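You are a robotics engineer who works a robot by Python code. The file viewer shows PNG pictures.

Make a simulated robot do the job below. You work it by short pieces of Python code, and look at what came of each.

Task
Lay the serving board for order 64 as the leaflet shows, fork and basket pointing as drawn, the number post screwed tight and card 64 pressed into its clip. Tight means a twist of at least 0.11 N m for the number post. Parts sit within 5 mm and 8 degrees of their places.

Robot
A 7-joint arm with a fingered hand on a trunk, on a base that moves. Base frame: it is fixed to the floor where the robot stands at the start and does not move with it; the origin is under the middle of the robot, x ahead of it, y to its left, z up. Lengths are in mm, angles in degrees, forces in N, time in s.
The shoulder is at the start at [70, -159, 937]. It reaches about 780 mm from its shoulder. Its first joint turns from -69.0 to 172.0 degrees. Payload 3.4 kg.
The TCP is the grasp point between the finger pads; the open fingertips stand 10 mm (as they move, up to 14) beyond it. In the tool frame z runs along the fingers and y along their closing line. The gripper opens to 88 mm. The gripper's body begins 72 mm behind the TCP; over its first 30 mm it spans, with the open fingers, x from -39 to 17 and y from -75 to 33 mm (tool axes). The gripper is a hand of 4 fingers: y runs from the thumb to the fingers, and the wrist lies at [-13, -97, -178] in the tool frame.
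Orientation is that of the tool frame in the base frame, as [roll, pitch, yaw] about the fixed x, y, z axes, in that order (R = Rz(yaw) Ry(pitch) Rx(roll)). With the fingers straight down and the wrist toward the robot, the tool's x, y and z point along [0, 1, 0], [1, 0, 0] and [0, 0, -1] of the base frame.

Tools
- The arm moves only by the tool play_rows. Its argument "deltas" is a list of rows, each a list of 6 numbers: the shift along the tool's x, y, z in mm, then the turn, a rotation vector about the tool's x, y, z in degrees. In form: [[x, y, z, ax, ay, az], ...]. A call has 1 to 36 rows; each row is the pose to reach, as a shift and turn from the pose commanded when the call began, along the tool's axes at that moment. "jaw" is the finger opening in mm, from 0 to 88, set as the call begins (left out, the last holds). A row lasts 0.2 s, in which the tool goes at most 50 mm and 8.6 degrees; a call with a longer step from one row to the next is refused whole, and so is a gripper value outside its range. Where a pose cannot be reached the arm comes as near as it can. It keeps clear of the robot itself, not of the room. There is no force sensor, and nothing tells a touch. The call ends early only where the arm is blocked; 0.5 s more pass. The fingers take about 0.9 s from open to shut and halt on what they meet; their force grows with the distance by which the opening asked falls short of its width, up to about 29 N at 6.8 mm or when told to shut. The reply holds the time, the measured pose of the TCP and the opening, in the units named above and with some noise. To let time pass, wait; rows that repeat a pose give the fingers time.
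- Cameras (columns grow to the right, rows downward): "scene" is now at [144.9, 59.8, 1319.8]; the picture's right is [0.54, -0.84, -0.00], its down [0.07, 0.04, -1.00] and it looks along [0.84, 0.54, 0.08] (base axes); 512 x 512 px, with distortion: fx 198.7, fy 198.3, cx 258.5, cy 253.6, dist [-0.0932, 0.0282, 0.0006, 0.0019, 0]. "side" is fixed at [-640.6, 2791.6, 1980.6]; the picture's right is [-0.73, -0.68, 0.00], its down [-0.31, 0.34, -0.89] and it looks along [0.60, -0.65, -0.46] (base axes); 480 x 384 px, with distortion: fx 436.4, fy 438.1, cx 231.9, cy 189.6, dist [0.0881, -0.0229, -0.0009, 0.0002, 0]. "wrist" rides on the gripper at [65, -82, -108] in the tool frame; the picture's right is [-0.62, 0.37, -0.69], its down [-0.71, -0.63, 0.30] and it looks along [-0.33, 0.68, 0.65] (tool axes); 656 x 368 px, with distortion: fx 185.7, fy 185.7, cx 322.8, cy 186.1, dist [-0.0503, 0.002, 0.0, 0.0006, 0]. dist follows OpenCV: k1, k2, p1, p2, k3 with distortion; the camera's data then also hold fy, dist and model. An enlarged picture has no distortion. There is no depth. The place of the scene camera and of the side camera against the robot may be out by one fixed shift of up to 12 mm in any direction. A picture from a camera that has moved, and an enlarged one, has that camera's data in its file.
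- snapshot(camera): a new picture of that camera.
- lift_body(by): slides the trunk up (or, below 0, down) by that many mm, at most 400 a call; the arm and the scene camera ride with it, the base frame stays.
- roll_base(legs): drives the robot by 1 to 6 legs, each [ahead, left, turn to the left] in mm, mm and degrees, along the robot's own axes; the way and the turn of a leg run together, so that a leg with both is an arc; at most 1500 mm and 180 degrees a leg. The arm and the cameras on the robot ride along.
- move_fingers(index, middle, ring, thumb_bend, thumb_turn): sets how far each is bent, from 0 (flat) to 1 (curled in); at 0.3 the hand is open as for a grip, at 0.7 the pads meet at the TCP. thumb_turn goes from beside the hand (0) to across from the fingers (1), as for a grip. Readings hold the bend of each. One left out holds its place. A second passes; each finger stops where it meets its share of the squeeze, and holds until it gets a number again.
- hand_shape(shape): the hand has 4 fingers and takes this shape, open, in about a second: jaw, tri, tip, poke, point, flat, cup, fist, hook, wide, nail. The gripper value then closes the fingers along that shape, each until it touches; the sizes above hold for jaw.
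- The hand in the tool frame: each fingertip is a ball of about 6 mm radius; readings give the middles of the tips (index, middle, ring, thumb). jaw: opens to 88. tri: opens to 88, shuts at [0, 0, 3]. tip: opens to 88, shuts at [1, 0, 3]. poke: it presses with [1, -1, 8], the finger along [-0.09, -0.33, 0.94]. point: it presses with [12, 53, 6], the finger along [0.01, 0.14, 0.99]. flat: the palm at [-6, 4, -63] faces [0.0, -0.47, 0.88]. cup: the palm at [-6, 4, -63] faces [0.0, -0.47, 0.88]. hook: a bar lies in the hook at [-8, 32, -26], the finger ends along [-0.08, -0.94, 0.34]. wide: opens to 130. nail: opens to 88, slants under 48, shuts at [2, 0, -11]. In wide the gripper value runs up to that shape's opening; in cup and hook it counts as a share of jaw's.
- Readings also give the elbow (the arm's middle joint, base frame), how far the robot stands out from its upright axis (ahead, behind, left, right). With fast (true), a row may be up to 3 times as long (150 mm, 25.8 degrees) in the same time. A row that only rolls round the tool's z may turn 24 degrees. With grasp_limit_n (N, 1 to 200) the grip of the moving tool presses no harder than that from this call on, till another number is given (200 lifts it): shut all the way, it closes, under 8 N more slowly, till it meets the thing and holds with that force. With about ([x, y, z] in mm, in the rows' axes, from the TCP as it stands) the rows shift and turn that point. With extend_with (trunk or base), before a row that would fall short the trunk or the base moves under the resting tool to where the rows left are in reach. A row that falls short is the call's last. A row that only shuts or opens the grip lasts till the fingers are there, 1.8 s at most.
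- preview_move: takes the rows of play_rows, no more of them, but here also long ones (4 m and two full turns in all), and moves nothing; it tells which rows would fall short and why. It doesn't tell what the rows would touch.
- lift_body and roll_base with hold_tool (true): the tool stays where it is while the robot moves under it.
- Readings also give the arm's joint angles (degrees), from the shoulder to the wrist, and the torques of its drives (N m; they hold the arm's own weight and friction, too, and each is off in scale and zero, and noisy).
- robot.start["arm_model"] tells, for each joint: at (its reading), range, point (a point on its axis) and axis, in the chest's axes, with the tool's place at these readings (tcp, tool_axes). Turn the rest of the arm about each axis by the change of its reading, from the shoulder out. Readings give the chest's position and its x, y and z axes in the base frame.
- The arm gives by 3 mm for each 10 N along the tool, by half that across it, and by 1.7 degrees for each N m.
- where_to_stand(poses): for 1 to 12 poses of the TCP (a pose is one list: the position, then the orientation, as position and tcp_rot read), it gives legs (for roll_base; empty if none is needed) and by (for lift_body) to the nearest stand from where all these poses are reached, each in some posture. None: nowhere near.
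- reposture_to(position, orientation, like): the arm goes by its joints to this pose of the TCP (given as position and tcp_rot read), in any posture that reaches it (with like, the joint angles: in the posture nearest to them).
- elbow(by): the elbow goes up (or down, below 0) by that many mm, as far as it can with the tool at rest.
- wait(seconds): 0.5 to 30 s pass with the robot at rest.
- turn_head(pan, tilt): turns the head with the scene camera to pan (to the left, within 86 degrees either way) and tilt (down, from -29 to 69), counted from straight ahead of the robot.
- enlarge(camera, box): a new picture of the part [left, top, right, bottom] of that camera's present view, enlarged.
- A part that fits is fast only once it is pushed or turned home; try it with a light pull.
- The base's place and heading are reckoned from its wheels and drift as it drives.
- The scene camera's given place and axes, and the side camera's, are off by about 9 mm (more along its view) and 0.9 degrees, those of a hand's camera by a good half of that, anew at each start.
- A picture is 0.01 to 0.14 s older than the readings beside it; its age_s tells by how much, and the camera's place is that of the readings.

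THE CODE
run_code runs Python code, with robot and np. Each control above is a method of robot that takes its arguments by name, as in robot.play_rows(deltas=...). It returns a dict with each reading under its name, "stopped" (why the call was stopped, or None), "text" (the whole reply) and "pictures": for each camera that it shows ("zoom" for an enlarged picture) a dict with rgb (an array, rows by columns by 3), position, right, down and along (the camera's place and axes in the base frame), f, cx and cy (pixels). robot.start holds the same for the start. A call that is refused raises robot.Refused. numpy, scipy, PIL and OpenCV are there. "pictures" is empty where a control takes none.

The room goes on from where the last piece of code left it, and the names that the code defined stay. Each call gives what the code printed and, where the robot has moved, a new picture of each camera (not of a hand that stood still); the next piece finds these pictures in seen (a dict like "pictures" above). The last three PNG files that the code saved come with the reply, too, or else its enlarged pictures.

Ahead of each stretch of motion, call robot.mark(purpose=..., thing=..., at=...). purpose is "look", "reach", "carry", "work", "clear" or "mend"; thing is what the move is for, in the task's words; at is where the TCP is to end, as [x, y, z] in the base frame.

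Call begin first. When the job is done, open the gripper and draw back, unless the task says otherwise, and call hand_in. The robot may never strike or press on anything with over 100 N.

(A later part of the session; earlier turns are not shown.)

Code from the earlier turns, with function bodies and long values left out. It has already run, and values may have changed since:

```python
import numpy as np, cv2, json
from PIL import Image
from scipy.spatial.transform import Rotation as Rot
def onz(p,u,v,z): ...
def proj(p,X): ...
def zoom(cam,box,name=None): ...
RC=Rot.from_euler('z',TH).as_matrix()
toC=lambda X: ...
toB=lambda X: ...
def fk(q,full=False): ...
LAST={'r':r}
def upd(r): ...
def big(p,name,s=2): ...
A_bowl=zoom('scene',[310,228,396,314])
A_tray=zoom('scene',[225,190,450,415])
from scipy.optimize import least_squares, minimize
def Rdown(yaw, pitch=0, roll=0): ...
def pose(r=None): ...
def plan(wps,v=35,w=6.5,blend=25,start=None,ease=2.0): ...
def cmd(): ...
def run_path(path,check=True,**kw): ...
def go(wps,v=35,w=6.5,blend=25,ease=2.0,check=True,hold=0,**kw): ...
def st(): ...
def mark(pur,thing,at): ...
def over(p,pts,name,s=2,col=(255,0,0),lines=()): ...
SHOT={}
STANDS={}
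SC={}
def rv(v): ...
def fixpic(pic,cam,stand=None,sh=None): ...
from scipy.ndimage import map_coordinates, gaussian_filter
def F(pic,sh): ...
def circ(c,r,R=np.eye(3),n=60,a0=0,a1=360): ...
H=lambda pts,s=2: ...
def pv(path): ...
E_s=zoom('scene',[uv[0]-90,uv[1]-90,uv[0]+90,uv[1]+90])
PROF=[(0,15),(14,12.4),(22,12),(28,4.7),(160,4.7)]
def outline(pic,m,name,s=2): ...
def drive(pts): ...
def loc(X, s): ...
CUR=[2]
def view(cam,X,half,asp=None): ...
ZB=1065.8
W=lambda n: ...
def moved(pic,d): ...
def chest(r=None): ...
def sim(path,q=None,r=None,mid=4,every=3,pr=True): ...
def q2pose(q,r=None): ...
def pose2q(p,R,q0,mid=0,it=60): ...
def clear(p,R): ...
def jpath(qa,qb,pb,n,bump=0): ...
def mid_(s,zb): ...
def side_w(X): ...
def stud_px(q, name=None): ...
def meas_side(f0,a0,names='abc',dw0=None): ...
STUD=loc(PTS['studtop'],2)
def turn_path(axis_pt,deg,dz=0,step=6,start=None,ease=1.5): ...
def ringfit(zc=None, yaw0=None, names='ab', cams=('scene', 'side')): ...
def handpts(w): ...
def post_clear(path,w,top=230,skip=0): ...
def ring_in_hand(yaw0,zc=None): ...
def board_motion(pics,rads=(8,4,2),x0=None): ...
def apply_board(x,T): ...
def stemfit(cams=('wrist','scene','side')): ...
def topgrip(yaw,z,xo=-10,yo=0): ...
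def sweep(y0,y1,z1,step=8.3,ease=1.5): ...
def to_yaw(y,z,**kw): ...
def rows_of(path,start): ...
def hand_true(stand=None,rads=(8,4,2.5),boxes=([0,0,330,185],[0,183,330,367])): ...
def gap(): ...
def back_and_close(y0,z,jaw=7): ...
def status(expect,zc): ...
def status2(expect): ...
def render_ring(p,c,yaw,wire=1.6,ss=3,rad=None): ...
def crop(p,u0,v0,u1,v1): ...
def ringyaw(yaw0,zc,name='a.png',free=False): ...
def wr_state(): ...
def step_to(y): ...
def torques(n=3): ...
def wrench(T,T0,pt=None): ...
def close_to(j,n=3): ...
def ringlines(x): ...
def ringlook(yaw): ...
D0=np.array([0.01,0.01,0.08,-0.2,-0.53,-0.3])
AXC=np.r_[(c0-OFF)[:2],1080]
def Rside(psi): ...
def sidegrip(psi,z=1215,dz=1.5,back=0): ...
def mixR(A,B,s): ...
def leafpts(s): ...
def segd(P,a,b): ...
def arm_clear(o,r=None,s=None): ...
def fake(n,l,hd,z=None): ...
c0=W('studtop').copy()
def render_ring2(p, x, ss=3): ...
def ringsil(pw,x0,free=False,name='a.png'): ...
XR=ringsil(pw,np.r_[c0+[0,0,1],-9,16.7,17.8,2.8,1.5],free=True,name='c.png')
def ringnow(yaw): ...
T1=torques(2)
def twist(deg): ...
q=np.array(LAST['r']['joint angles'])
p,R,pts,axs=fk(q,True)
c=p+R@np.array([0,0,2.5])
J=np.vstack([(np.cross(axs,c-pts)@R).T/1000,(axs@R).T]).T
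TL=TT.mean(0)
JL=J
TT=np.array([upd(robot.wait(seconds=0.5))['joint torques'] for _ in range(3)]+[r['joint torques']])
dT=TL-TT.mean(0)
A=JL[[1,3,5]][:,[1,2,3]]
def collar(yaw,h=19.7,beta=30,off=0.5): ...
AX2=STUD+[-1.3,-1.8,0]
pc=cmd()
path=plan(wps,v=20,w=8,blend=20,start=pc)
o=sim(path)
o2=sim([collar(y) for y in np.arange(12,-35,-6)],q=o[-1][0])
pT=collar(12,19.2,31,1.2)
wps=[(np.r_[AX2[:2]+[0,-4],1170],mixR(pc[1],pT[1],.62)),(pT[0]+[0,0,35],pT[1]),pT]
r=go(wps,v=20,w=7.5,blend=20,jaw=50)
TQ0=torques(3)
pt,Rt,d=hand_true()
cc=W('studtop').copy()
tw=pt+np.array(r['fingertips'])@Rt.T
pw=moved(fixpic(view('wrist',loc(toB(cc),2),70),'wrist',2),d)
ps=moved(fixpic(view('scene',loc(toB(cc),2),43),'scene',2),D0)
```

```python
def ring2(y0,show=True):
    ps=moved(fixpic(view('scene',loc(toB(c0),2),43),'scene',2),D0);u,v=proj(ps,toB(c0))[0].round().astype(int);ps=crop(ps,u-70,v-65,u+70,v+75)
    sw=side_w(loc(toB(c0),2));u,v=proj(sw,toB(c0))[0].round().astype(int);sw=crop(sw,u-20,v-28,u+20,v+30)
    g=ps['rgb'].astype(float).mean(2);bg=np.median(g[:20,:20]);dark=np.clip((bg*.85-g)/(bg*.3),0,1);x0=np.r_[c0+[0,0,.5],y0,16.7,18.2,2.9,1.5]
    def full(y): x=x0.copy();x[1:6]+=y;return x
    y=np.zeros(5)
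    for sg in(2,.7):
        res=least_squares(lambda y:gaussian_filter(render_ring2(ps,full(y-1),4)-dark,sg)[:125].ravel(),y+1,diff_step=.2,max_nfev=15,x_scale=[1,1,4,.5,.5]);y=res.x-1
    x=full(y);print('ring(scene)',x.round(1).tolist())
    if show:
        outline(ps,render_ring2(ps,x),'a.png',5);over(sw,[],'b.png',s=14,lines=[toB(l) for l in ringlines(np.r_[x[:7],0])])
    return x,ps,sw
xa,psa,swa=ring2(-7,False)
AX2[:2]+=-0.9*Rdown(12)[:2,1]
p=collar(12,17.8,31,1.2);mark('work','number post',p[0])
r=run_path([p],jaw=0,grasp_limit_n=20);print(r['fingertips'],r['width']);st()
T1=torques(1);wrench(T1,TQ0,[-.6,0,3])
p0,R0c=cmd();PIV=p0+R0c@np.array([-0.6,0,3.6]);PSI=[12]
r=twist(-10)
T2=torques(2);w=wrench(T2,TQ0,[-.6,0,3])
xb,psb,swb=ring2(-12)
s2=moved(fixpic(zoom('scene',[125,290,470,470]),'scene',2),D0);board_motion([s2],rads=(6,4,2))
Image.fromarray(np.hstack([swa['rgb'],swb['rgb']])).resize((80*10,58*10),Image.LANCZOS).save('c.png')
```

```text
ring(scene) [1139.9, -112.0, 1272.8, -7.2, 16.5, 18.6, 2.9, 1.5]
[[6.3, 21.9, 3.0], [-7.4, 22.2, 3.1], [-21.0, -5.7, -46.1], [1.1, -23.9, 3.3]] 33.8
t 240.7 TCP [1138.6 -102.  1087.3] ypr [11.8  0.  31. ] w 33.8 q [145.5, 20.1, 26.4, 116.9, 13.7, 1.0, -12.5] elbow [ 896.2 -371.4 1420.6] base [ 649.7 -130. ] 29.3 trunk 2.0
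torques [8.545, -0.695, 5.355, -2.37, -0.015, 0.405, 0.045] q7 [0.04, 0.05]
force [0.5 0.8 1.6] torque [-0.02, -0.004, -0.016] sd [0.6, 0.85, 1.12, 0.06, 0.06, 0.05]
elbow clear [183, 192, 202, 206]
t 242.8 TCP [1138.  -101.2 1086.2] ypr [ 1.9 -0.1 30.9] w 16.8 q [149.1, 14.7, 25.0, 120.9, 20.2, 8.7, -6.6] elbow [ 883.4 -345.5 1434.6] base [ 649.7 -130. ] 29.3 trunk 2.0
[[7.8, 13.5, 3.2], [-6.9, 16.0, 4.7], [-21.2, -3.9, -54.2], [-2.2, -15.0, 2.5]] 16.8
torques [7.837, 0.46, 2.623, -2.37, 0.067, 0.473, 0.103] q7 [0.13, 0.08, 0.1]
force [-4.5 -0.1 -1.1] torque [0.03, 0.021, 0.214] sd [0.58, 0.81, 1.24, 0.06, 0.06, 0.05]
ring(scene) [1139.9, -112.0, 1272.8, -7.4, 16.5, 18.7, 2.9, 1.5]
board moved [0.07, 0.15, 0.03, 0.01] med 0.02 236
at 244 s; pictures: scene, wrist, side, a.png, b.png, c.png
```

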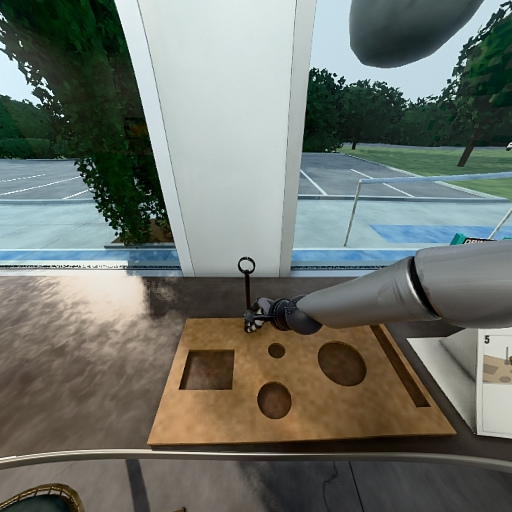

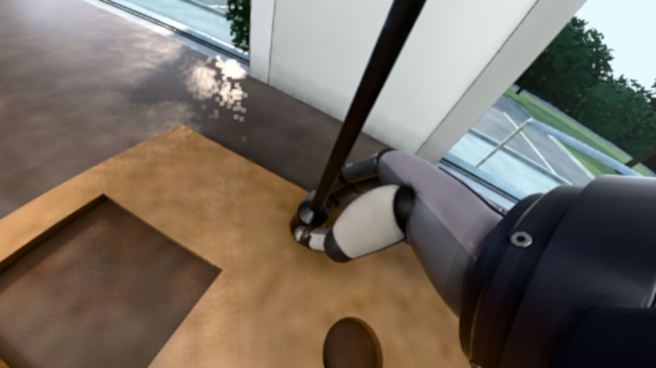

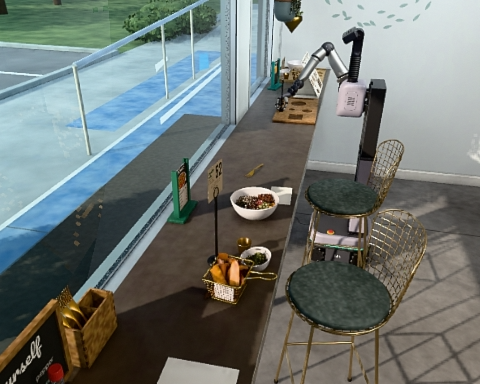

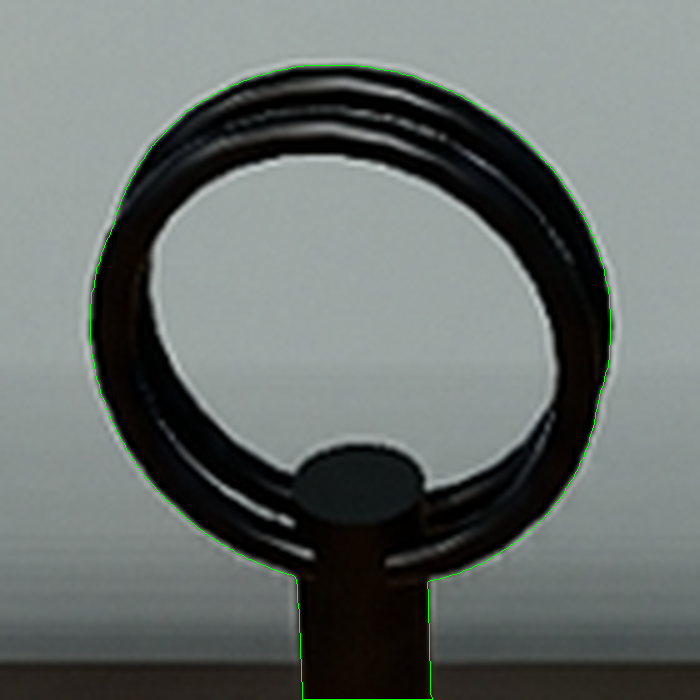

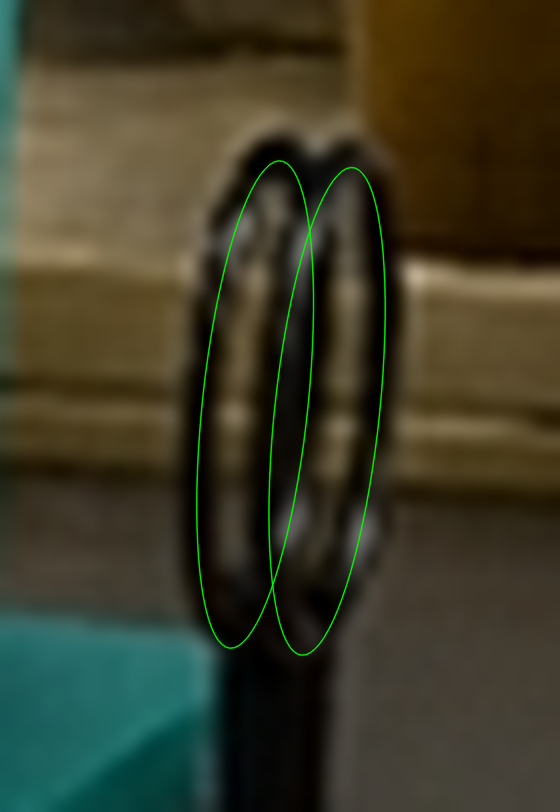

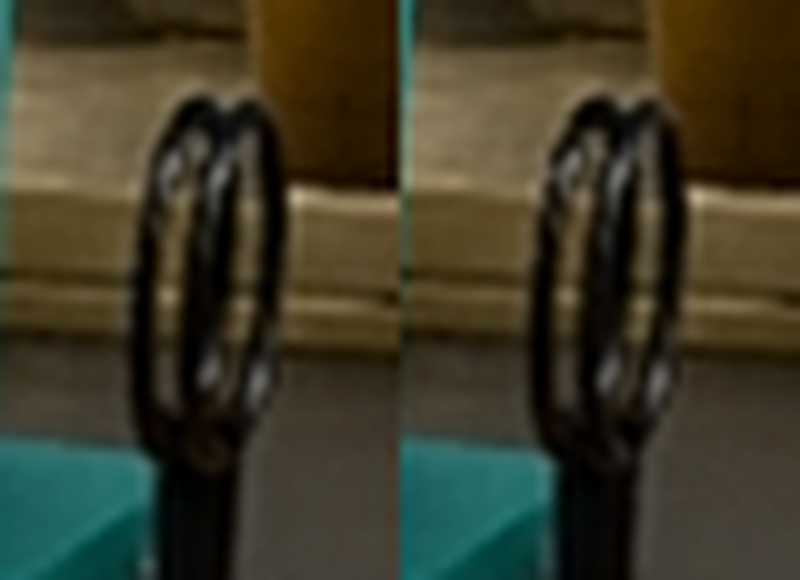

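```python
r=twist(-10)
T2=torques(2);print('dq7',(T2-TQ0)[6])
xb,psb,swb=ring2(-9)
s2=moved(fixpic(zoom('scene',[125,290,470,470]),'scene',2),D0);board_motion([s2],rads=(6,4,2))
big(view('wrist',loc(toB(cc),2),70),'c.png')
```

```text
elbow clear [211, 221, 232, 236]
t 244.8 TCP [1137.4 -102.5 1087.4] ypr [-7.4 -0.1 30.9] w 15.9 q [152.8, 7.8, 24.0, 123.6, 25.4, 14.2, 2.1] elbow [ 874.8 -317.8 1448.6] base [ 649.7 -130. ] 29.3 trunk 2.0
[[7.9, 13.5, 3.6], [-6.2, 16.7, 3.9], [-20.4, -3.9, -55.0], [-0.9, -16.3, 2.4]] 15.9
torques [8.38, 1.957, 2.11, -2.977, 0.14, 0.833, 0.187] q7 [0.21, 0.17, 0.18]
dq7 0.13666666666666666
ring(scene) [1139.9, -112.0, 1272.8, -15.0, 16.5, 18.6, 2.9, 1.5]
board moved [-0.03, 0.2, 0.02, 0.01] med 0.02 237
at 246 s; pictures: scene, wrist, side, a.png, b.png, c.png
```

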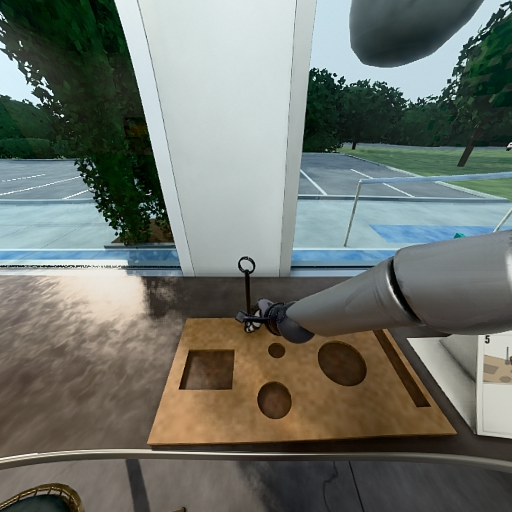

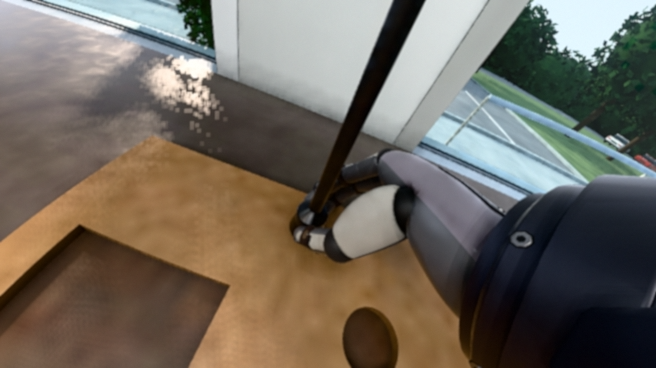

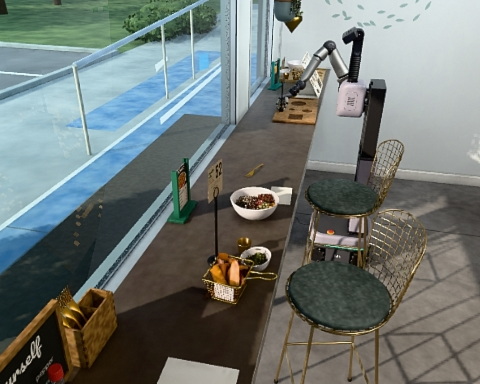

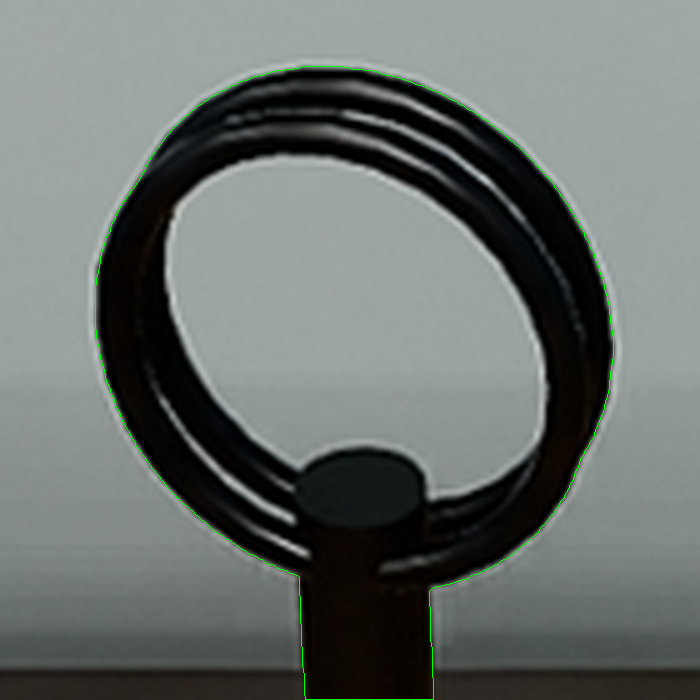

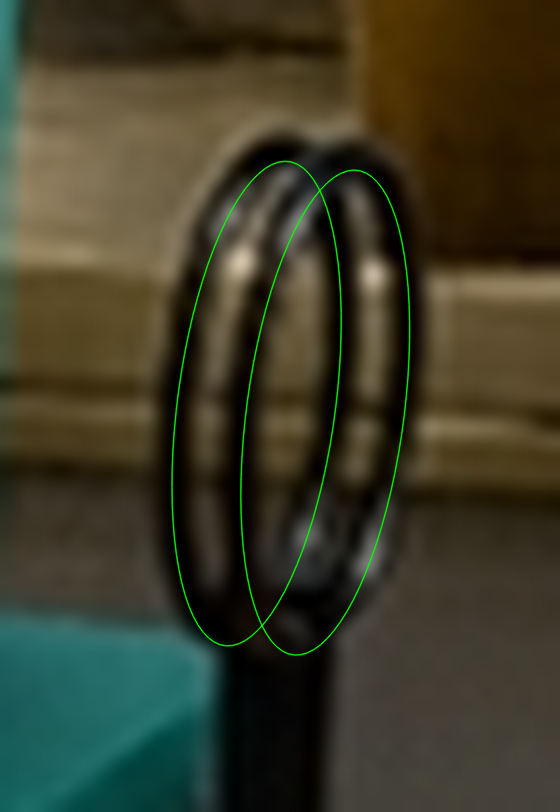

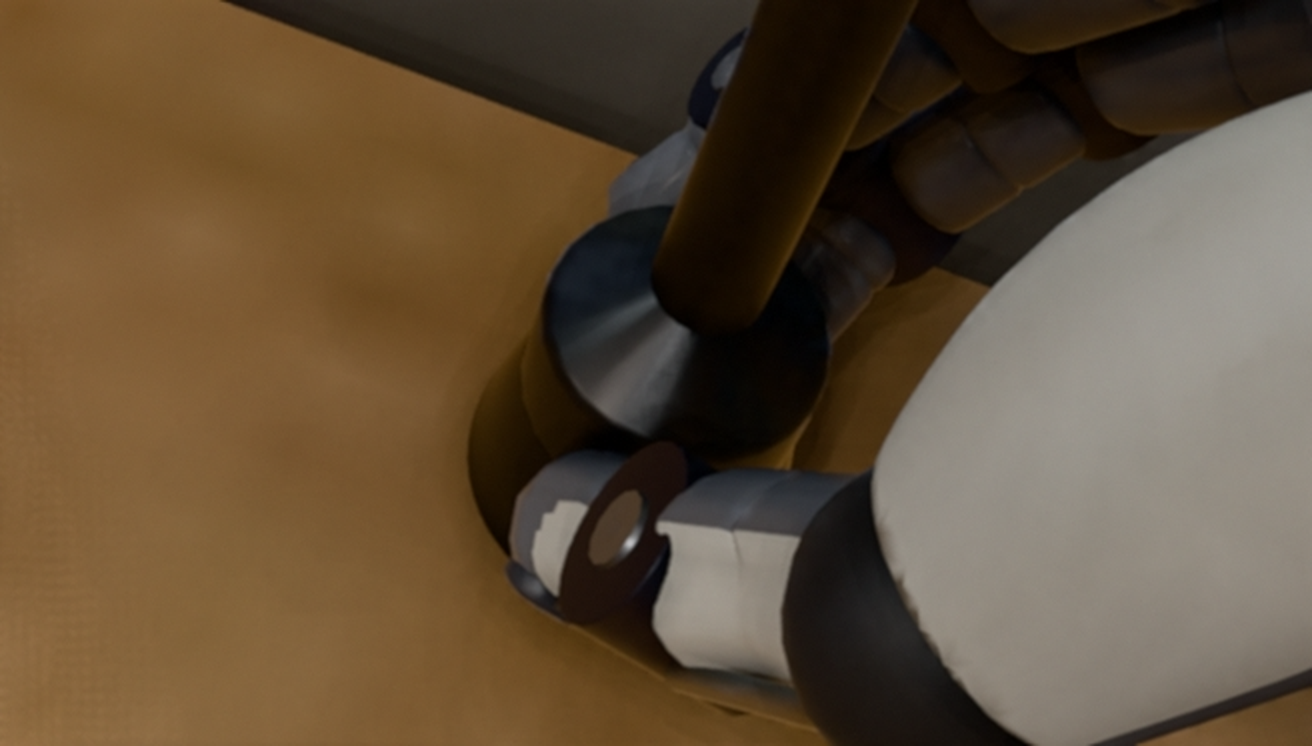

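```python
GD=[([122.1,28.4,85.8,74.8,-46.8,-75.5,-29.9],[10.826,-0.802,7.834,-1.758,0.23,0.428,0.06]),
([116.2,20.6,93.1,61.6,-39.8,-94.7,-58.6],[11.47,-0.02,7.19,-1.23,0.353,0.262,0.062]),
([115.7,18.8,93.5,58.5,-39.1,-97.7,-62.6],[11.567,-0.273,7.123,-1.233,0.393,0.197,0.067]),
([91.7,60.1,88.8,114.3,0.1,-10.6,0.7],[8.947,-0.523,9.557,-0.46,0.13,0.04,0.037]),
([92,63,88.6,125.9,0.1,12.2,0.8],[8.025,-0.23,9.098,-0.447,-0.16,0.0,0.04]),
([145.7,20,26.3,116.7,13.8,0.6,-12.4],[8.84,-0.592,5.07,-2.588,-0.003,0.365,0.05]),
([150.4,7.4,57.3,82.2,-65.2,-79.5,81],[8.5,3.1,4.5,-3.4,-0.3,0.1,0.056])]
def greg(q):
    p,R,pts,axs=fk(np.array(q,float),True);up=np.array([0,0,1.]);cols=[]
    def pm(X,n): 
        t=np.einsum('ij,ij->i',axs,np.cross((X-pts)/1000,up));t[n:]=0;return t
    cols=[pm(pts[2],2),pm(pts[3],3),pm(pts[5],5),pm(pts[6],6)]
    for k in range(3): cols.append(axs@np.cross(R[:,k]*.1,up))
    for v in(axs[3],np.cross(axs[3],axs[2])): t=axs@np.cross(v*.1,up);t[3:]=0;cols.append(t)
    return np.c_[np.array(cols).T,np.eye(7)]
SG=np.array([.2,.25,.2,.08,.04,.04,.008])
def gfit():
    A=np.vstack([greg(q)/SG[:,None] for q,t in GD]);b=np.concatenate([np.array(t)/SG for q,t in GD])
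    pr=np.r_[[20,20,20,8,8,8,8,2,2],[.6,.6,.6,.5,.2,.2,.1]]
    th=np.linalg.lstsq(np.vstack([A,np.diag(1/pr)]),np.r_[b,np.zeros(len(pr))],rcond=None)[0]
    return th,(b-A@th).reshape(-1,7)*SG
GT,res=gfit();print(GT.round(2).tolist());print(res.round(2).tolist())
def load(T=None,pt=(0,0,3),pri=(8,8,8,.04,.04,1),r=None,world=True):
    r=r or LAST['r'];T=np.array(r['joint torques']) if T is None else T
    q=np.array(r['joint angles']);p,R,pts,axs=fk(q,True);c=p+R@np.array(pt)
    B=(chest(r)[1].T@RC) if world else R
    J=np.vstack([(np.cross(axs,c-pts)@B).T/1000,(axs@B).T]).T;sg=np.array([.3,.35,.3,.12,.06,.06,.015])
    A=np.vstack([J/sg[:,None],np.diag(1/np.array(pri))]);b=np.r_[(T-greg(q)@GT)/sg,np.zeros(6)]
    w=np.linalg.lstsq(A,b,rcond=None)[0];print('on the world: force',w[:3].round(1),'torque',w[3:].round(3).tolist(),'sd',np.sqrt(np.diag(np.linalg.inv(A.T@A))).round(2).tolist());return w
w=load(T2)
```

```text
[-47.27, 43.36, 8.34, 3.77, -0.01, 2.84, 3.39, -1.23, 7.04, -1.36, -0.14, 2.46, -0.26, 0.03, 0.04, 0.06]
[[0.03, -0.26, 0.17, 0.03, 0.0, 0.03, -0.0], [0.03, -0.12, -0.21, 0.03, -0.02, 0.01, 0.0], [0.02, -0.49, -0.18, -0.04, 0.0, -0.03, 0.01], [-0.08, -0.22, 0.9, -0.13, 0.0, -0.01, -0.0], [-0.24, 0.1, 0.68, -0.11, -0.03, -0.05, 0.0], [-0.24, 0.32, -0.45, 0.13, -0.02, 0.05, 0.0], [0.33, 0.64, -0.64, 0.08, 0.07, -0.0, -0.01]]
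on the world: force [-0.5 -4.3  1.2] torque [0.016, 0.005, -0.277] sd [0.71, 0.73, 0.87, 0.04, 0.04, 0.04]
at 246 s; pictures: none, as the robot has not moved
```

```python
TL=np.array([upd(robot.wait(seconds=0.5))['joint torques'] for _ in range(3)]);pL=pose()[0];print(TL.mean(0).round(3).tolist(),T2.round(3).tolist())
TL=(TL.sum(0)+3*T2)/6
mark('clear','number post',cmd()[0])
r=upd(robot.play_rows(deltas=[[0]*6],jaw=52));print(r['fingertips'],pose()[0]-pL)
TU=torques(4)
GD.append((r['joint angles'],TU.tolist()))
w=load(TL-TU+greg(r['joint angles'])@GT)
xb,psb,swb=ring2(-15)
s2=moved(fixpic(zoom('scene',[125,290,470,470]),'scene',2),D0);x,T=board_motion([s2],rads=(6,4,2));apply_board(x,T)
big(view('wrist',loc(toB(cc),2),70),'c.png')
```

```text
[8.343, 2.02, 2.483, -2.967, 0.133, 0.747, 0.213] [8.38, 1.957, 2.11, -2.977, 0.14, 0.833, 0.187]
[[6.6, 31.7, 4.2], [-6.4, 31.9, 4.0], [-21.4, -6.3, -46.4], [-1.5, -32.2, 2.1]] [-0.3 -0.2 -0.3]
torques [8.008, 1.256, 3.012, -2.764, -0.068, 0.466, 0.058] q7 [0.05, 0.06, 0.06, 0.06, 0.06]
on the world: force [-0.3 -1.9  1.2] torque [0.001, -0.005, -0.236] sd [0.71, 0.73, 0.87, 0.04, 0.04, 0.04]
ring(scene) [1139.9, -111.9, 1272.8, -16.0, 16.5, 18.6, 2.9, 1.5]
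board moved [-0.03, 0.18, 0.02, 0.0] med 0.01 235
at 251 s; pictures: scene, wrist, side, a.png, b.png, c.png
```

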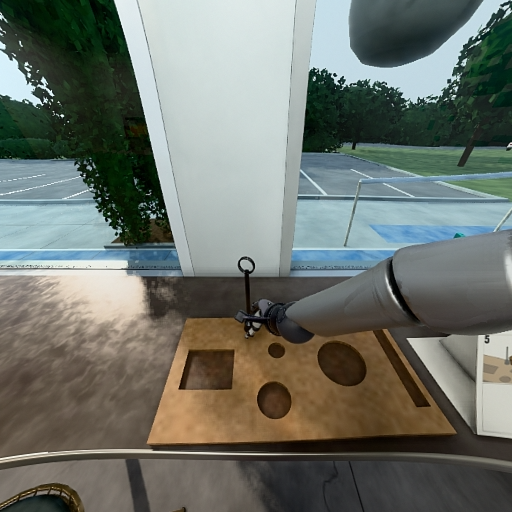

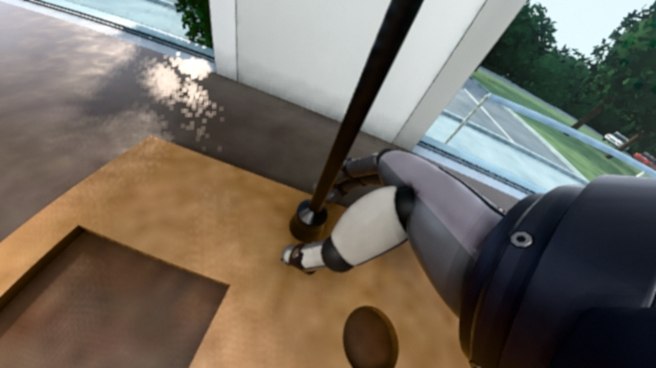

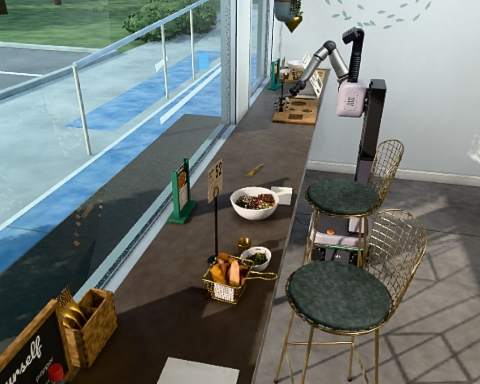

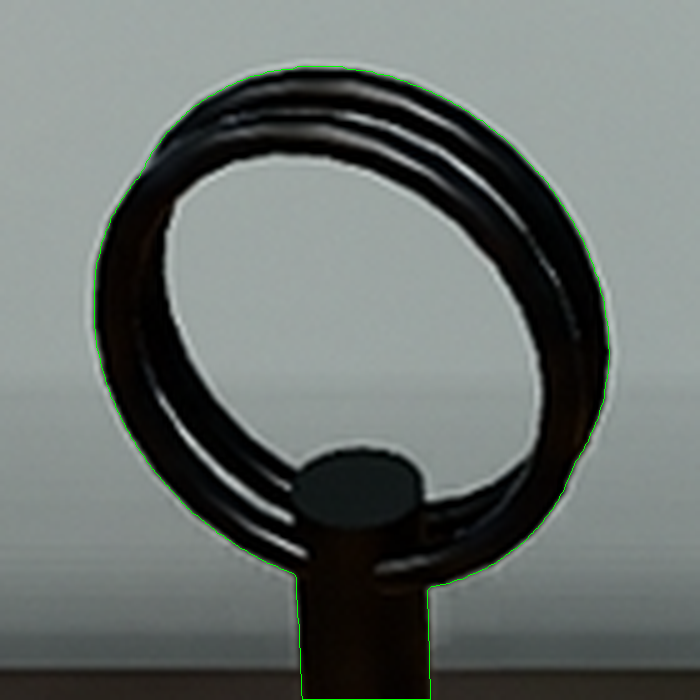

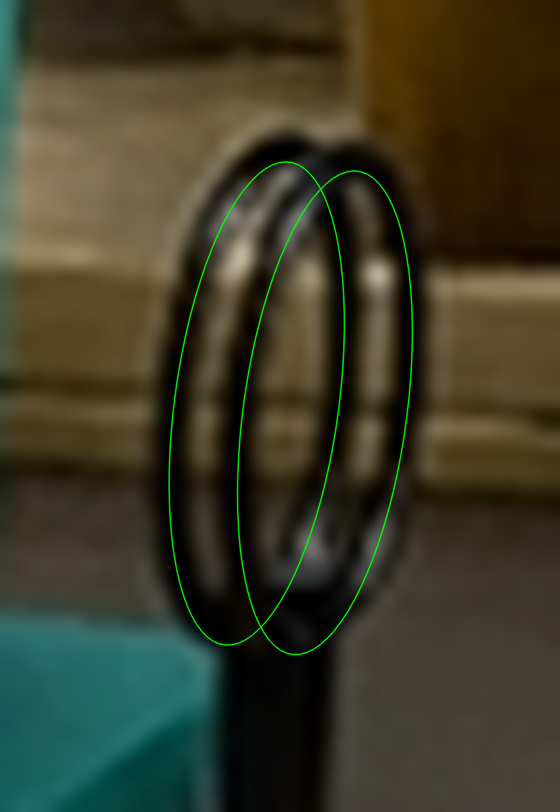

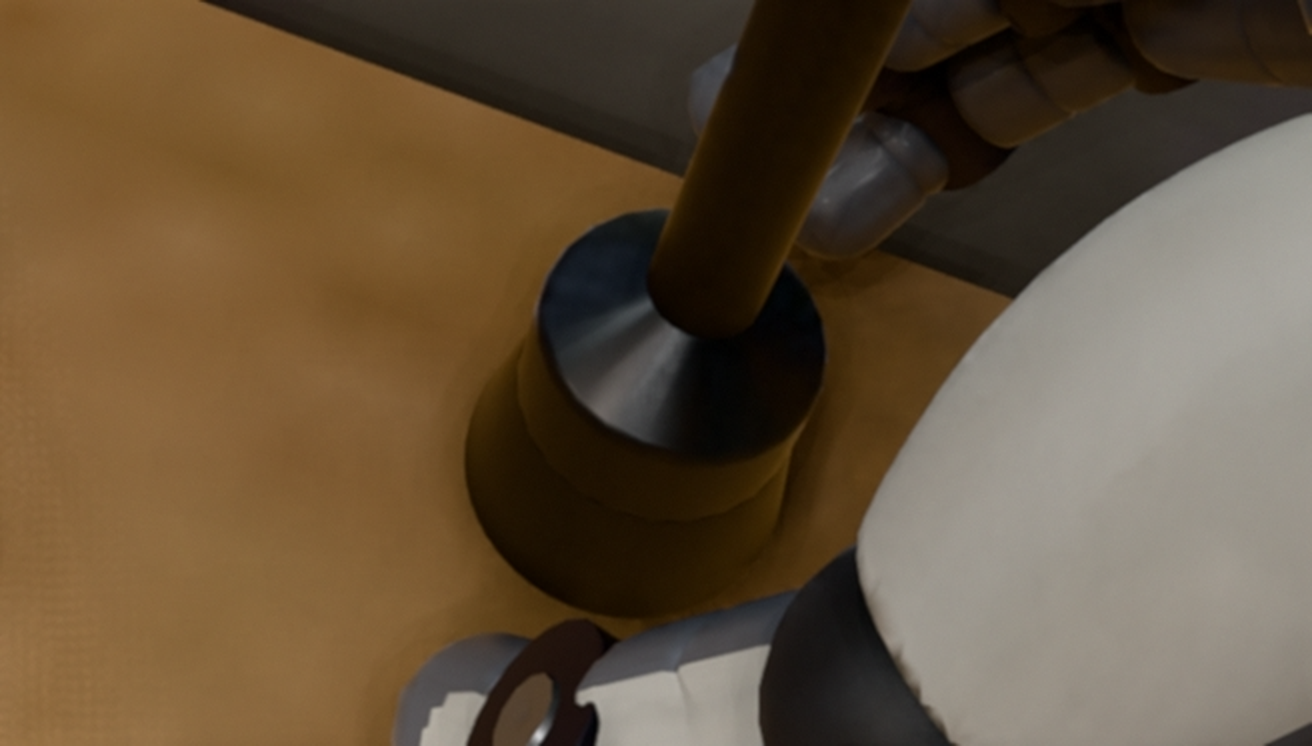

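```python
RINGYAW=-16.0
big(A_tray,'a.png');big(A_bowl,'b.png');big(E_s,'c.png')
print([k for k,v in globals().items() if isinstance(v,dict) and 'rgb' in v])
print(SHOT.keys())
for k in('bNL','bNR','bFL','bFR','studtop'): print(k,W(k))
```

```text
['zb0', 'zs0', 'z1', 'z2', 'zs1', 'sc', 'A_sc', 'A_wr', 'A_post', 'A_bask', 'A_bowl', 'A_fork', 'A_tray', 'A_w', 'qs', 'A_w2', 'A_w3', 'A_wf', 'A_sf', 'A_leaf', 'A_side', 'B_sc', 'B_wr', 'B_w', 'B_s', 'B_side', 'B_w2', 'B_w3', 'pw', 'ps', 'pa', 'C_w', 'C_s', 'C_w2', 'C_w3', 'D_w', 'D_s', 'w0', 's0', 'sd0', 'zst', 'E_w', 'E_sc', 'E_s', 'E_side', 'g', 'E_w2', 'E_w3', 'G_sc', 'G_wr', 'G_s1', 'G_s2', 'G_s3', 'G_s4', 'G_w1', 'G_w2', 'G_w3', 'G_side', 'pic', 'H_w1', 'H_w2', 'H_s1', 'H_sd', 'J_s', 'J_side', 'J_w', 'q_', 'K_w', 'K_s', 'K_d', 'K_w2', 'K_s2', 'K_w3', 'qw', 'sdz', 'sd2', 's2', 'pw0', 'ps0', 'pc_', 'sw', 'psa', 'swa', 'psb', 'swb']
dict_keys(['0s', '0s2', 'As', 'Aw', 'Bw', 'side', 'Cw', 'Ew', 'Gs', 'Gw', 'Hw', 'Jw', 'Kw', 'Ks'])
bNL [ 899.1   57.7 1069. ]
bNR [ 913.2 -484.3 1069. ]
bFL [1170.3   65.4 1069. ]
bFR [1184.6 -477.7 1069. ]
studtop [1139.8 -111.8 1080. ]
at 251 s; pictures: a.png, b.png, c.png
```

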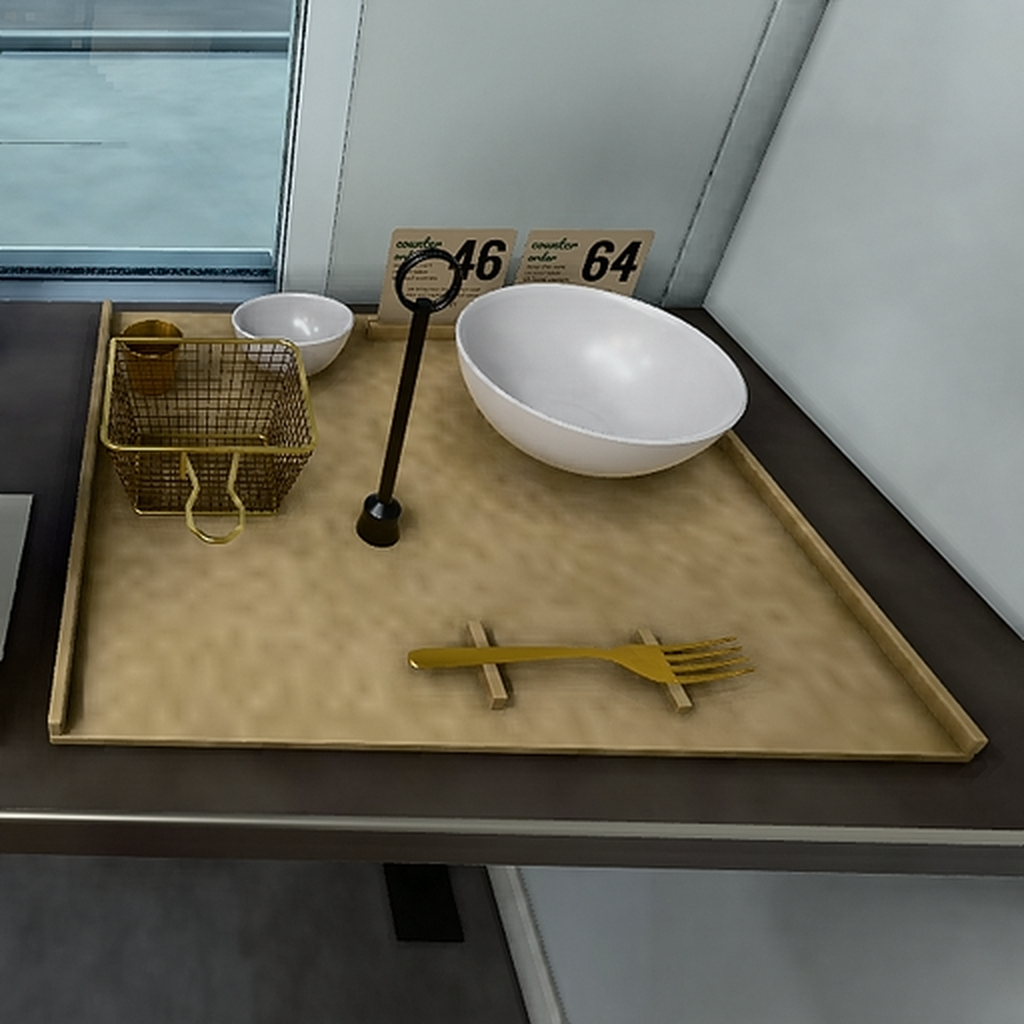

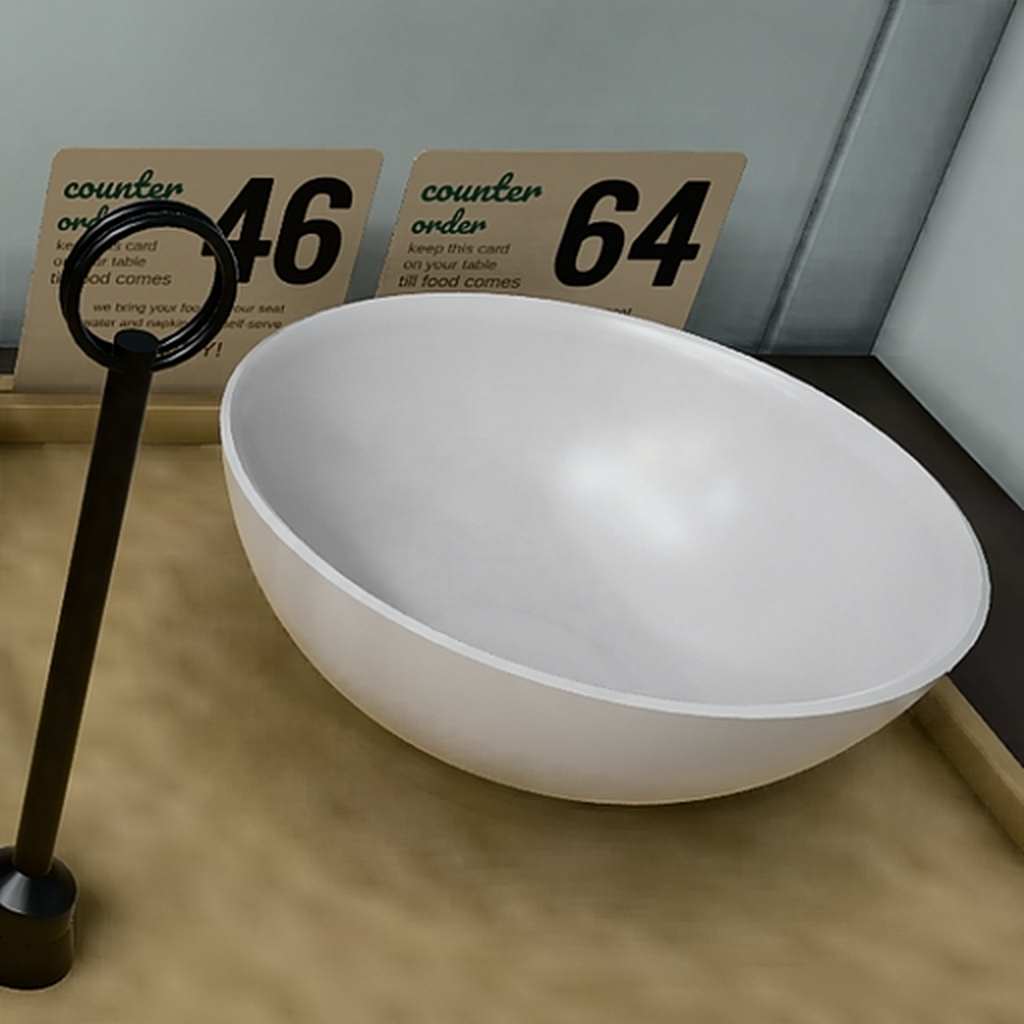

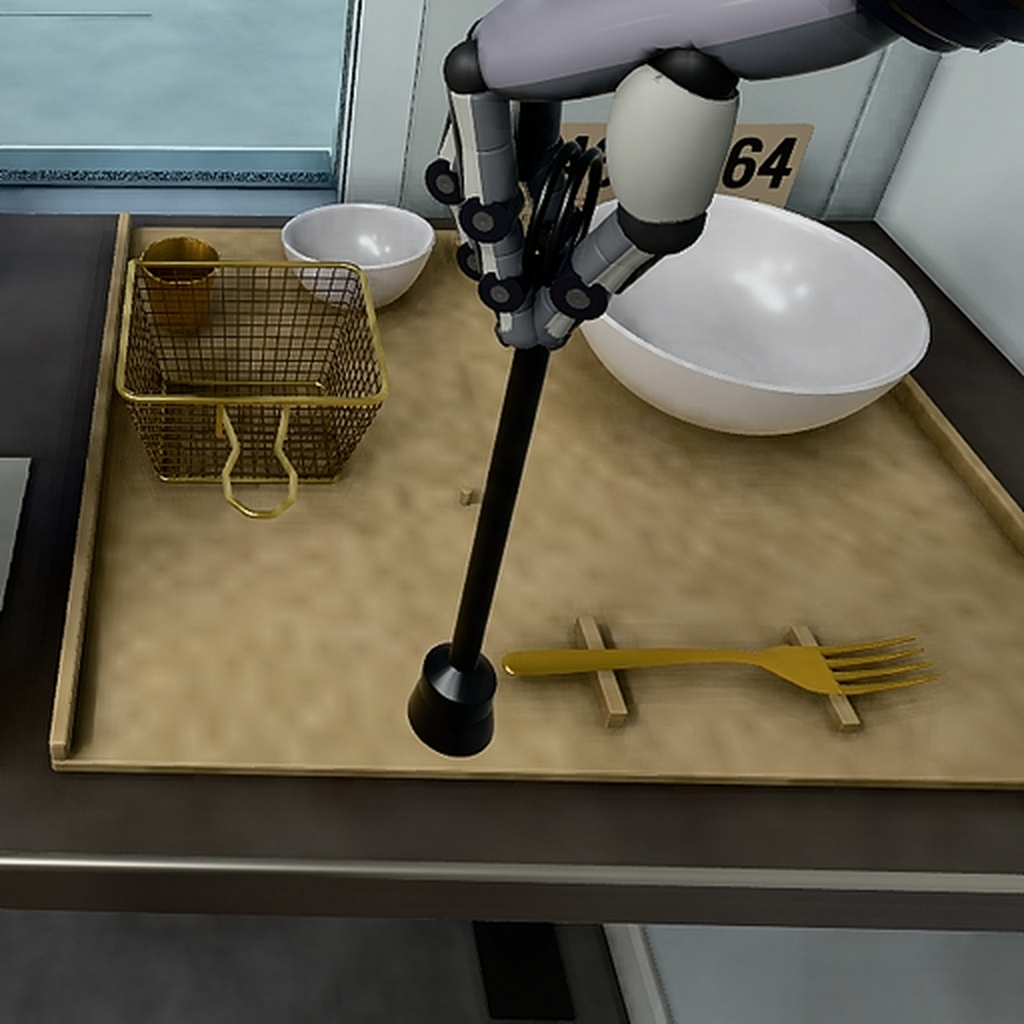

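```python
P1=F(A_bowl,'As');PT_=F(A_tray,'As')
print('pillar base',toC(onz(P1,*H([810,355]),1050)),toC(onz(P1,*H([875,356]),1050)),'right wall',toC(onz(P1,*H([1020,485]),1050)))
print('rack',toC(onz(P1,*H([100,444]),1062)))
# large bowl rim: fit a level circle to points on the outer rim
rim=H([(222,440),(226,385),(260,335),(320,305),(420,293),(520,297),(640,319),(760,359),(860,414),(940,480),(982,550),(990,600),(975,650),(930,685),(850,708),(740,719),(620,706),(500,671),(390,618),(300,557),(245,495)])
def circfit(obs,x0,zfix=None):
    def f(x):
        z=zfix or x[2];return np.concatenate([np.linalg.norm(np.array([toC(onz(p,u,v,z))[:2] for u,v in uv])-x[:2],axis=1)-x[3] for p,uv in obs])
    r=least_squares(f,x0);print(r.x.round(1),np.abs(r.fun).max().round(1));return r.x
for z in(1130,1137,1145): circfit([(P1,rim)],[1180,-1370,z,97],z)
pc=cmd()
CARRY=lambda n,l,z=1300:np.array([n+300,l-130,z])
wps=[(pc[0]-pc[1][:,2]*70,pc[1]),(np.array([1090,-190,1215]),mixR(pc[1],Rdown(10),.5)),(CARRY(650,-130),Rdown(10))]
path=plan(wps,v=35,w=7,blend=50,start=pc);print(len(path),pv(path));o=sim(path);print(post_clear(path,52))
def drive_clear(q,n,ls,hd=29.3,held=None):
    out=[]
    for l in ls:
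        rr=fake(n,l,hd);c,Rh=chest(rr);p,R,pts,axs=fk(np.array(q),True);el=toC(c+Rh@pts[3]);wr=toC(c+Rh@pts[5])
        P=leafpts(CUR[0]);Rw=RC.T@Rh@R;pw_=toC(c+Rh@p);Hh=handpts(60);X=pw_+Hh[:,:3]@Rw.T;rad=Hh[:,3]
        if held is not None: X=np.vstack([X,pw_+held@Rw.T]);rad=np.r_[rad,np.zeros(len(held))]
        dh=(np.linalg.norm(X[:,None]-P[None],axis=2).min(1)-rad).min()
        out.append((arm_clear([(q,0,el,wr)],rr)[0],round(dh)))
    return np.array(out).min(0),el,wr
print(drive_clear(o[-1][0],650,np.arange(-130,-1150,-60)))
rr=fake(655,-1130,29.3)
p2=plan([(np.array([1230,-1380,1260]),Rdown(0)),(np.array([1300,-1398,1215]),Rdown(0)),(np.array([1300,-1398,1157]),Rdown(0))],start=(CARRY(655,-1130),Rdown(10)))
o2=sim(p2,q=o[-1][0],r=rr)
```

```text
pillar base [ 1367.5 -1558.4  1050. ] [ 1367.1 -1582.4  1050. ] right wall [ 1286.6 -1589.1  1050. ]
rack [ 1291.1 -1271.7  1062. ]
[ 1182.1 -1373.   1130.    100.8] 1.8
[ 1172.7 -1367.  -1001.1    98.9] 1.8
[ 1161.9 -1360.2  1111.7    96.8] 1.8
12 every row is in reach
0 [155.   8.  23. 124.  26.  13.   2.] 0.0 el [ 866. -317. 1456.] wr [1025. -195. 1241.]
3 [167.  25.  25. 126. -74. -19.  89.] 0.0 el [ 806. -397. 1462.] wr [1010. -236. 1325.]
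6 [162.  55.  53. 128. -74. -62.  68.] 0.0 el [ 796. -504. 1383.] wr [ 959. -261. 1404.]
9 [163.  65.  73. 130. -66. -86.  59.] 0.0 el [ 774. -532. 1349.] wr [ 883. -282. 1460.]
11 [159.  67.  83. 130. -63. -94.  57.] 0.0 el [ 775. -536. 1341.] wr [ 857. -289. 1478.]
[17, 21, 30, 42, 58, 72, 85, 106, 131, 159, 181, 188]
(array([188,  45]), array([  777. , -1494.7,  1340.8]), array([  858.7, -1248.1,  1477.8]))
0 [156.  68.  85. 129. -64. -95.  56.] 0.0 el [  786. -1536.  1336.] wr [  870. -1292.  1477.]
3 [145.  68.  82. 120. -77. -91.  47.] 0.0 el [  810. -1537.  1321.] wr [  954. -1325.  1464.]
6 [136.  63.  78. 103. -85. -84.  37.] 0.0 el [  840. -1524.  1321.] wr [ 1046. -1360.  1451.]
9 [128.  53.  76.  80. -87. -77.  26.] 0.0 el [  885. -1496.  1326.] wr [ 1138. -1394.  1433.]
12 [117.  47.  74.  65. -87. -66.  19.] 0.0 el [  923. -1472.  1305.] wr [ 1203. -1411.  1369.]
14 [115.  49.  72.  69. -88. -62.  22.] 0.0 el [  921. -1480.  1294.] wr [ 1203. -1411.  1335.]
at 251 s; pictures: scene, wrist, side
```

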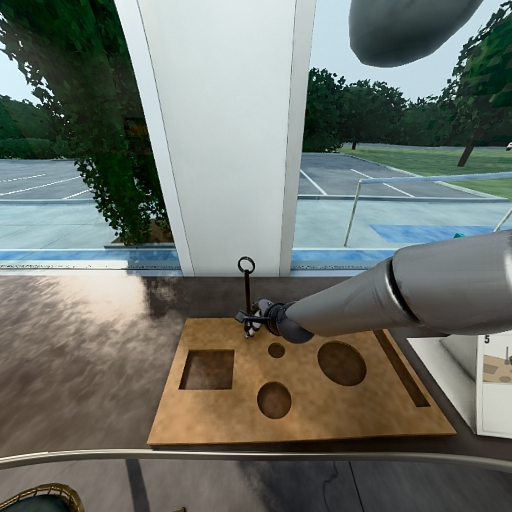

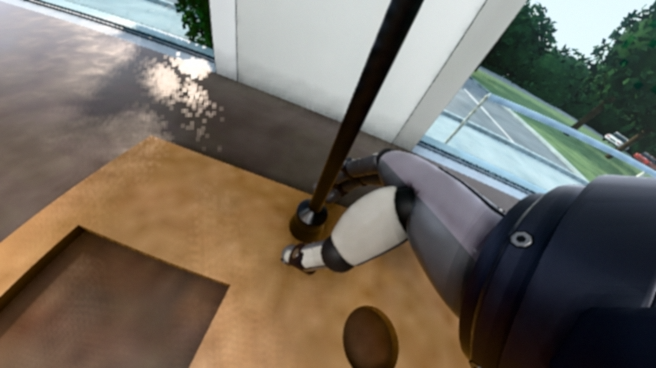

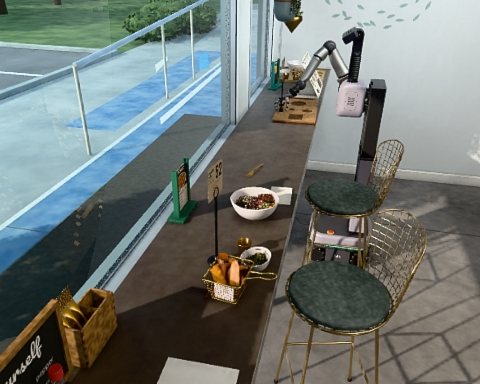

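```python
def jstep(o,q0=None):
    Q=np.array([q0 or LAST['r']['joint angles']]+[a[0] for a in o]);return np.abs(np.diff(Q,axis=0)).max().round(1)
def Rt_(yaw,beta,pitch=0): return Rdown(yaw,pitch)@Rot.from_euler('y',beta,degrees=True).as_matrix()
print(np.round(Rt_(-8,31)-pc[1],2))
for yw,be,pi_ in[(-8,31,0),(5,31,0),(15,31,0),(25,31,0),(15,20,0),(25,20,0),(15,40,0),(0,40,0),(-20,25,0)]:
    wps=[(pc[0]-pc[1][:,2]*70,Rt_(yw,be,pi_)),(np.array([1080,-185,1215]),Rt_(yw*.5+10,be*.6)),(CARRY(650,-130),Rdown(15))]
    path=plan(wps,v=30,w=7,blend=50,start=pc);o=sim(path,pr=False);print(yw,be,len(path),jstep(o),min(post_clear(path,52)),o[-1][0].round(),o[-1][2].round())
```

```text
[[ 0. -0.  0.]
 [-0. -0.  0.]
 [ 0.  0.  0.]]
-8 31 14 78.1 17 [ 157.   69.   85.  130.  118.   93. -129.] [ 777. -539. 1333.]
5 31 14 59.6 17 [158.  69.  84. 130. -62. -93.  51.] [ 774. -539. 1334.]
15 31 15 36.2 17 [158.  69.  84. 130. -62. -93.  51.] [ 775. -539. 1334.]
25 31 16 24.9 14 [159.  68.  83. 130. -62. -92.  51.] [ 773. -539. 1335.]
15 20 15 36.1 17 [158.  69.  84. 130. -62. -93.  51.] [ 775. -539. 1334.]
25 20 16 36.2 14 [159.  68.  83. 130. -62. -93.  51.] [ 774. -539. 1335.]
15 40 15 36.4 17 [158.  69.  84. 130. -62. -93.  51.] [ 775. -539. 1334.]
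0 40 14 47.3 17 [158.  69.  83. 130. -62. -93.  51.] [ 774. -539. 1335.]
-20 25 14 46.0 17 [ 156.   69.   86.  130.  118.   93. -128.] [ 777. -539. 1333.]
at 251 s; pictures: none, as the robot has not moved
```

```python
best=None
for yw,d_,yw2 in[(25,70,22),(30,70,28),(22,50,25),(28,55,30),(35,70,35),(20,40,30)]:
    wps=[(pc[0]-pc[1][:,2]*d_+[0,-6,0],Rt_(yw,31)),(np.array([1080,-185,1215]),Rt_(yw2,18)),(CARRY(650,-130),Rdown(15))]
    path=plan(wps,v=30,w=7.5,blend=40,start=pc);o=sim(path,pr=False);js=jstep(o);pcq=min(post_clear(path,52));print(yw,d_,yw2,len(path),js,pcq)
    if pcq>=12 and (best is None or js<best[0]): best=(js,path,o)
path,o=best[1:]
mark('clear','number post',path[-1][0])
r=run_path(path);st()
print(drive_clear(r['joint angles'],652,np.arange(-130,-1060,-40)))
```

```text
25 70 22 16 24.9 16
30 70 28 16 34.8 15
22 50 25 16 24.8 14
28 55 30 17 24.6 13
35 70 35 17 24.9 13
20 40 30 16 24.5 12
t 255.5 TCP [ 951.6 -256.  1299.8] ypr [14.9  0.2 -0.1] w 52.4 q [170.6, 66.2, 69.9, 129.1, -59.1, -88.3, 49.3] elbow [ 753.9 -533.1 1348.9] base [ 649.7 -130. ] 29.3 trunk 2.0
(array([186,  41]), array([  760. , -1453.2,  1348.7]), array([  865.4, -1211.4,  1477.8]))
at 256 s; pictures: scene, wrist, side
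```

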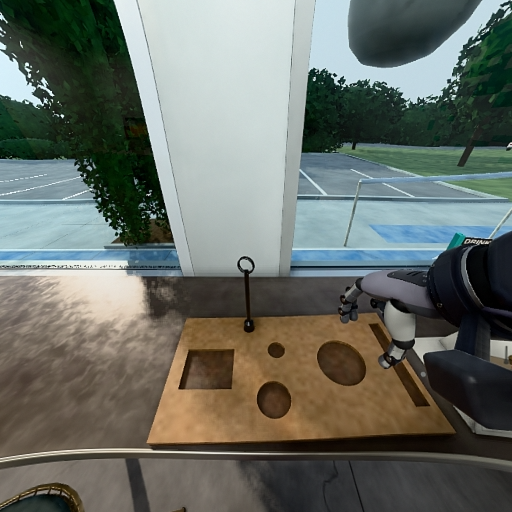

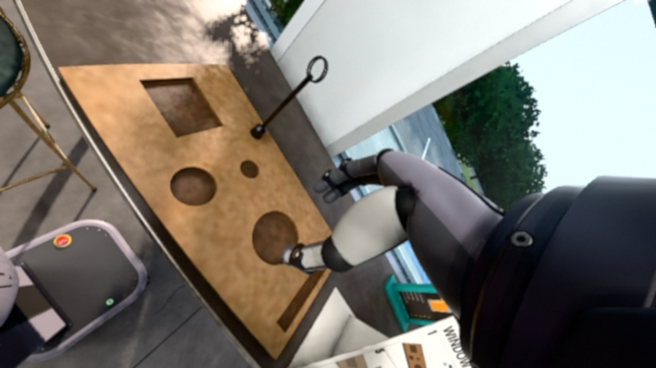

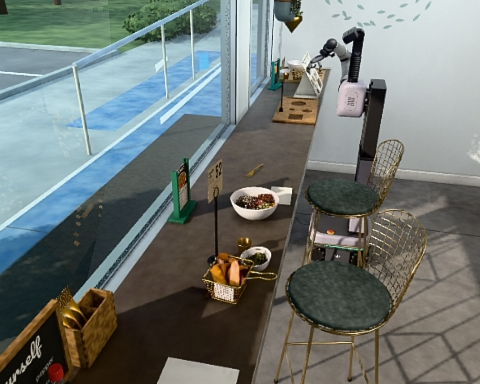

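```python
print('floor thing',toC(onz(PT_,*H([430,940]),0)),toC(onz(PT_,*H([525,1010]),0)))
mark('reach','card 64',np.array([955,-1176,1300]))
r=drive([(652,-1050,29.3)])
STANDS[3]=np.array(r['robot x, y, heading']);SC[3]=SC[2].copy();CUR[0]=3
big(robot.snapshot(camera='scene')['pictures']['scene'],'a.png');big(robot.snapshot(camera='wrist')['pictures']['wrist'],'b.png')
```

```text
floor thing [ 1216.7 -1452.9     0. ] [ 1134.  -1566.3    -0. ]
t 260.5 TCP [  948.  -1182.9  1299.7] ypr [15.1  0.3 -0.1] w 52.4 q [170.6, 66.2, 69.9, 129.2, -59.2, -88.2, 49.4] elbow [  754.3 -1463.6  1350.3] base [  646.4 -1057.9] 29.5 trunk 3.0
[358.0, 241.0, 248.0, 472.0]
at 260 s; pictures: scene, wrist, side, a.png, b.png
```

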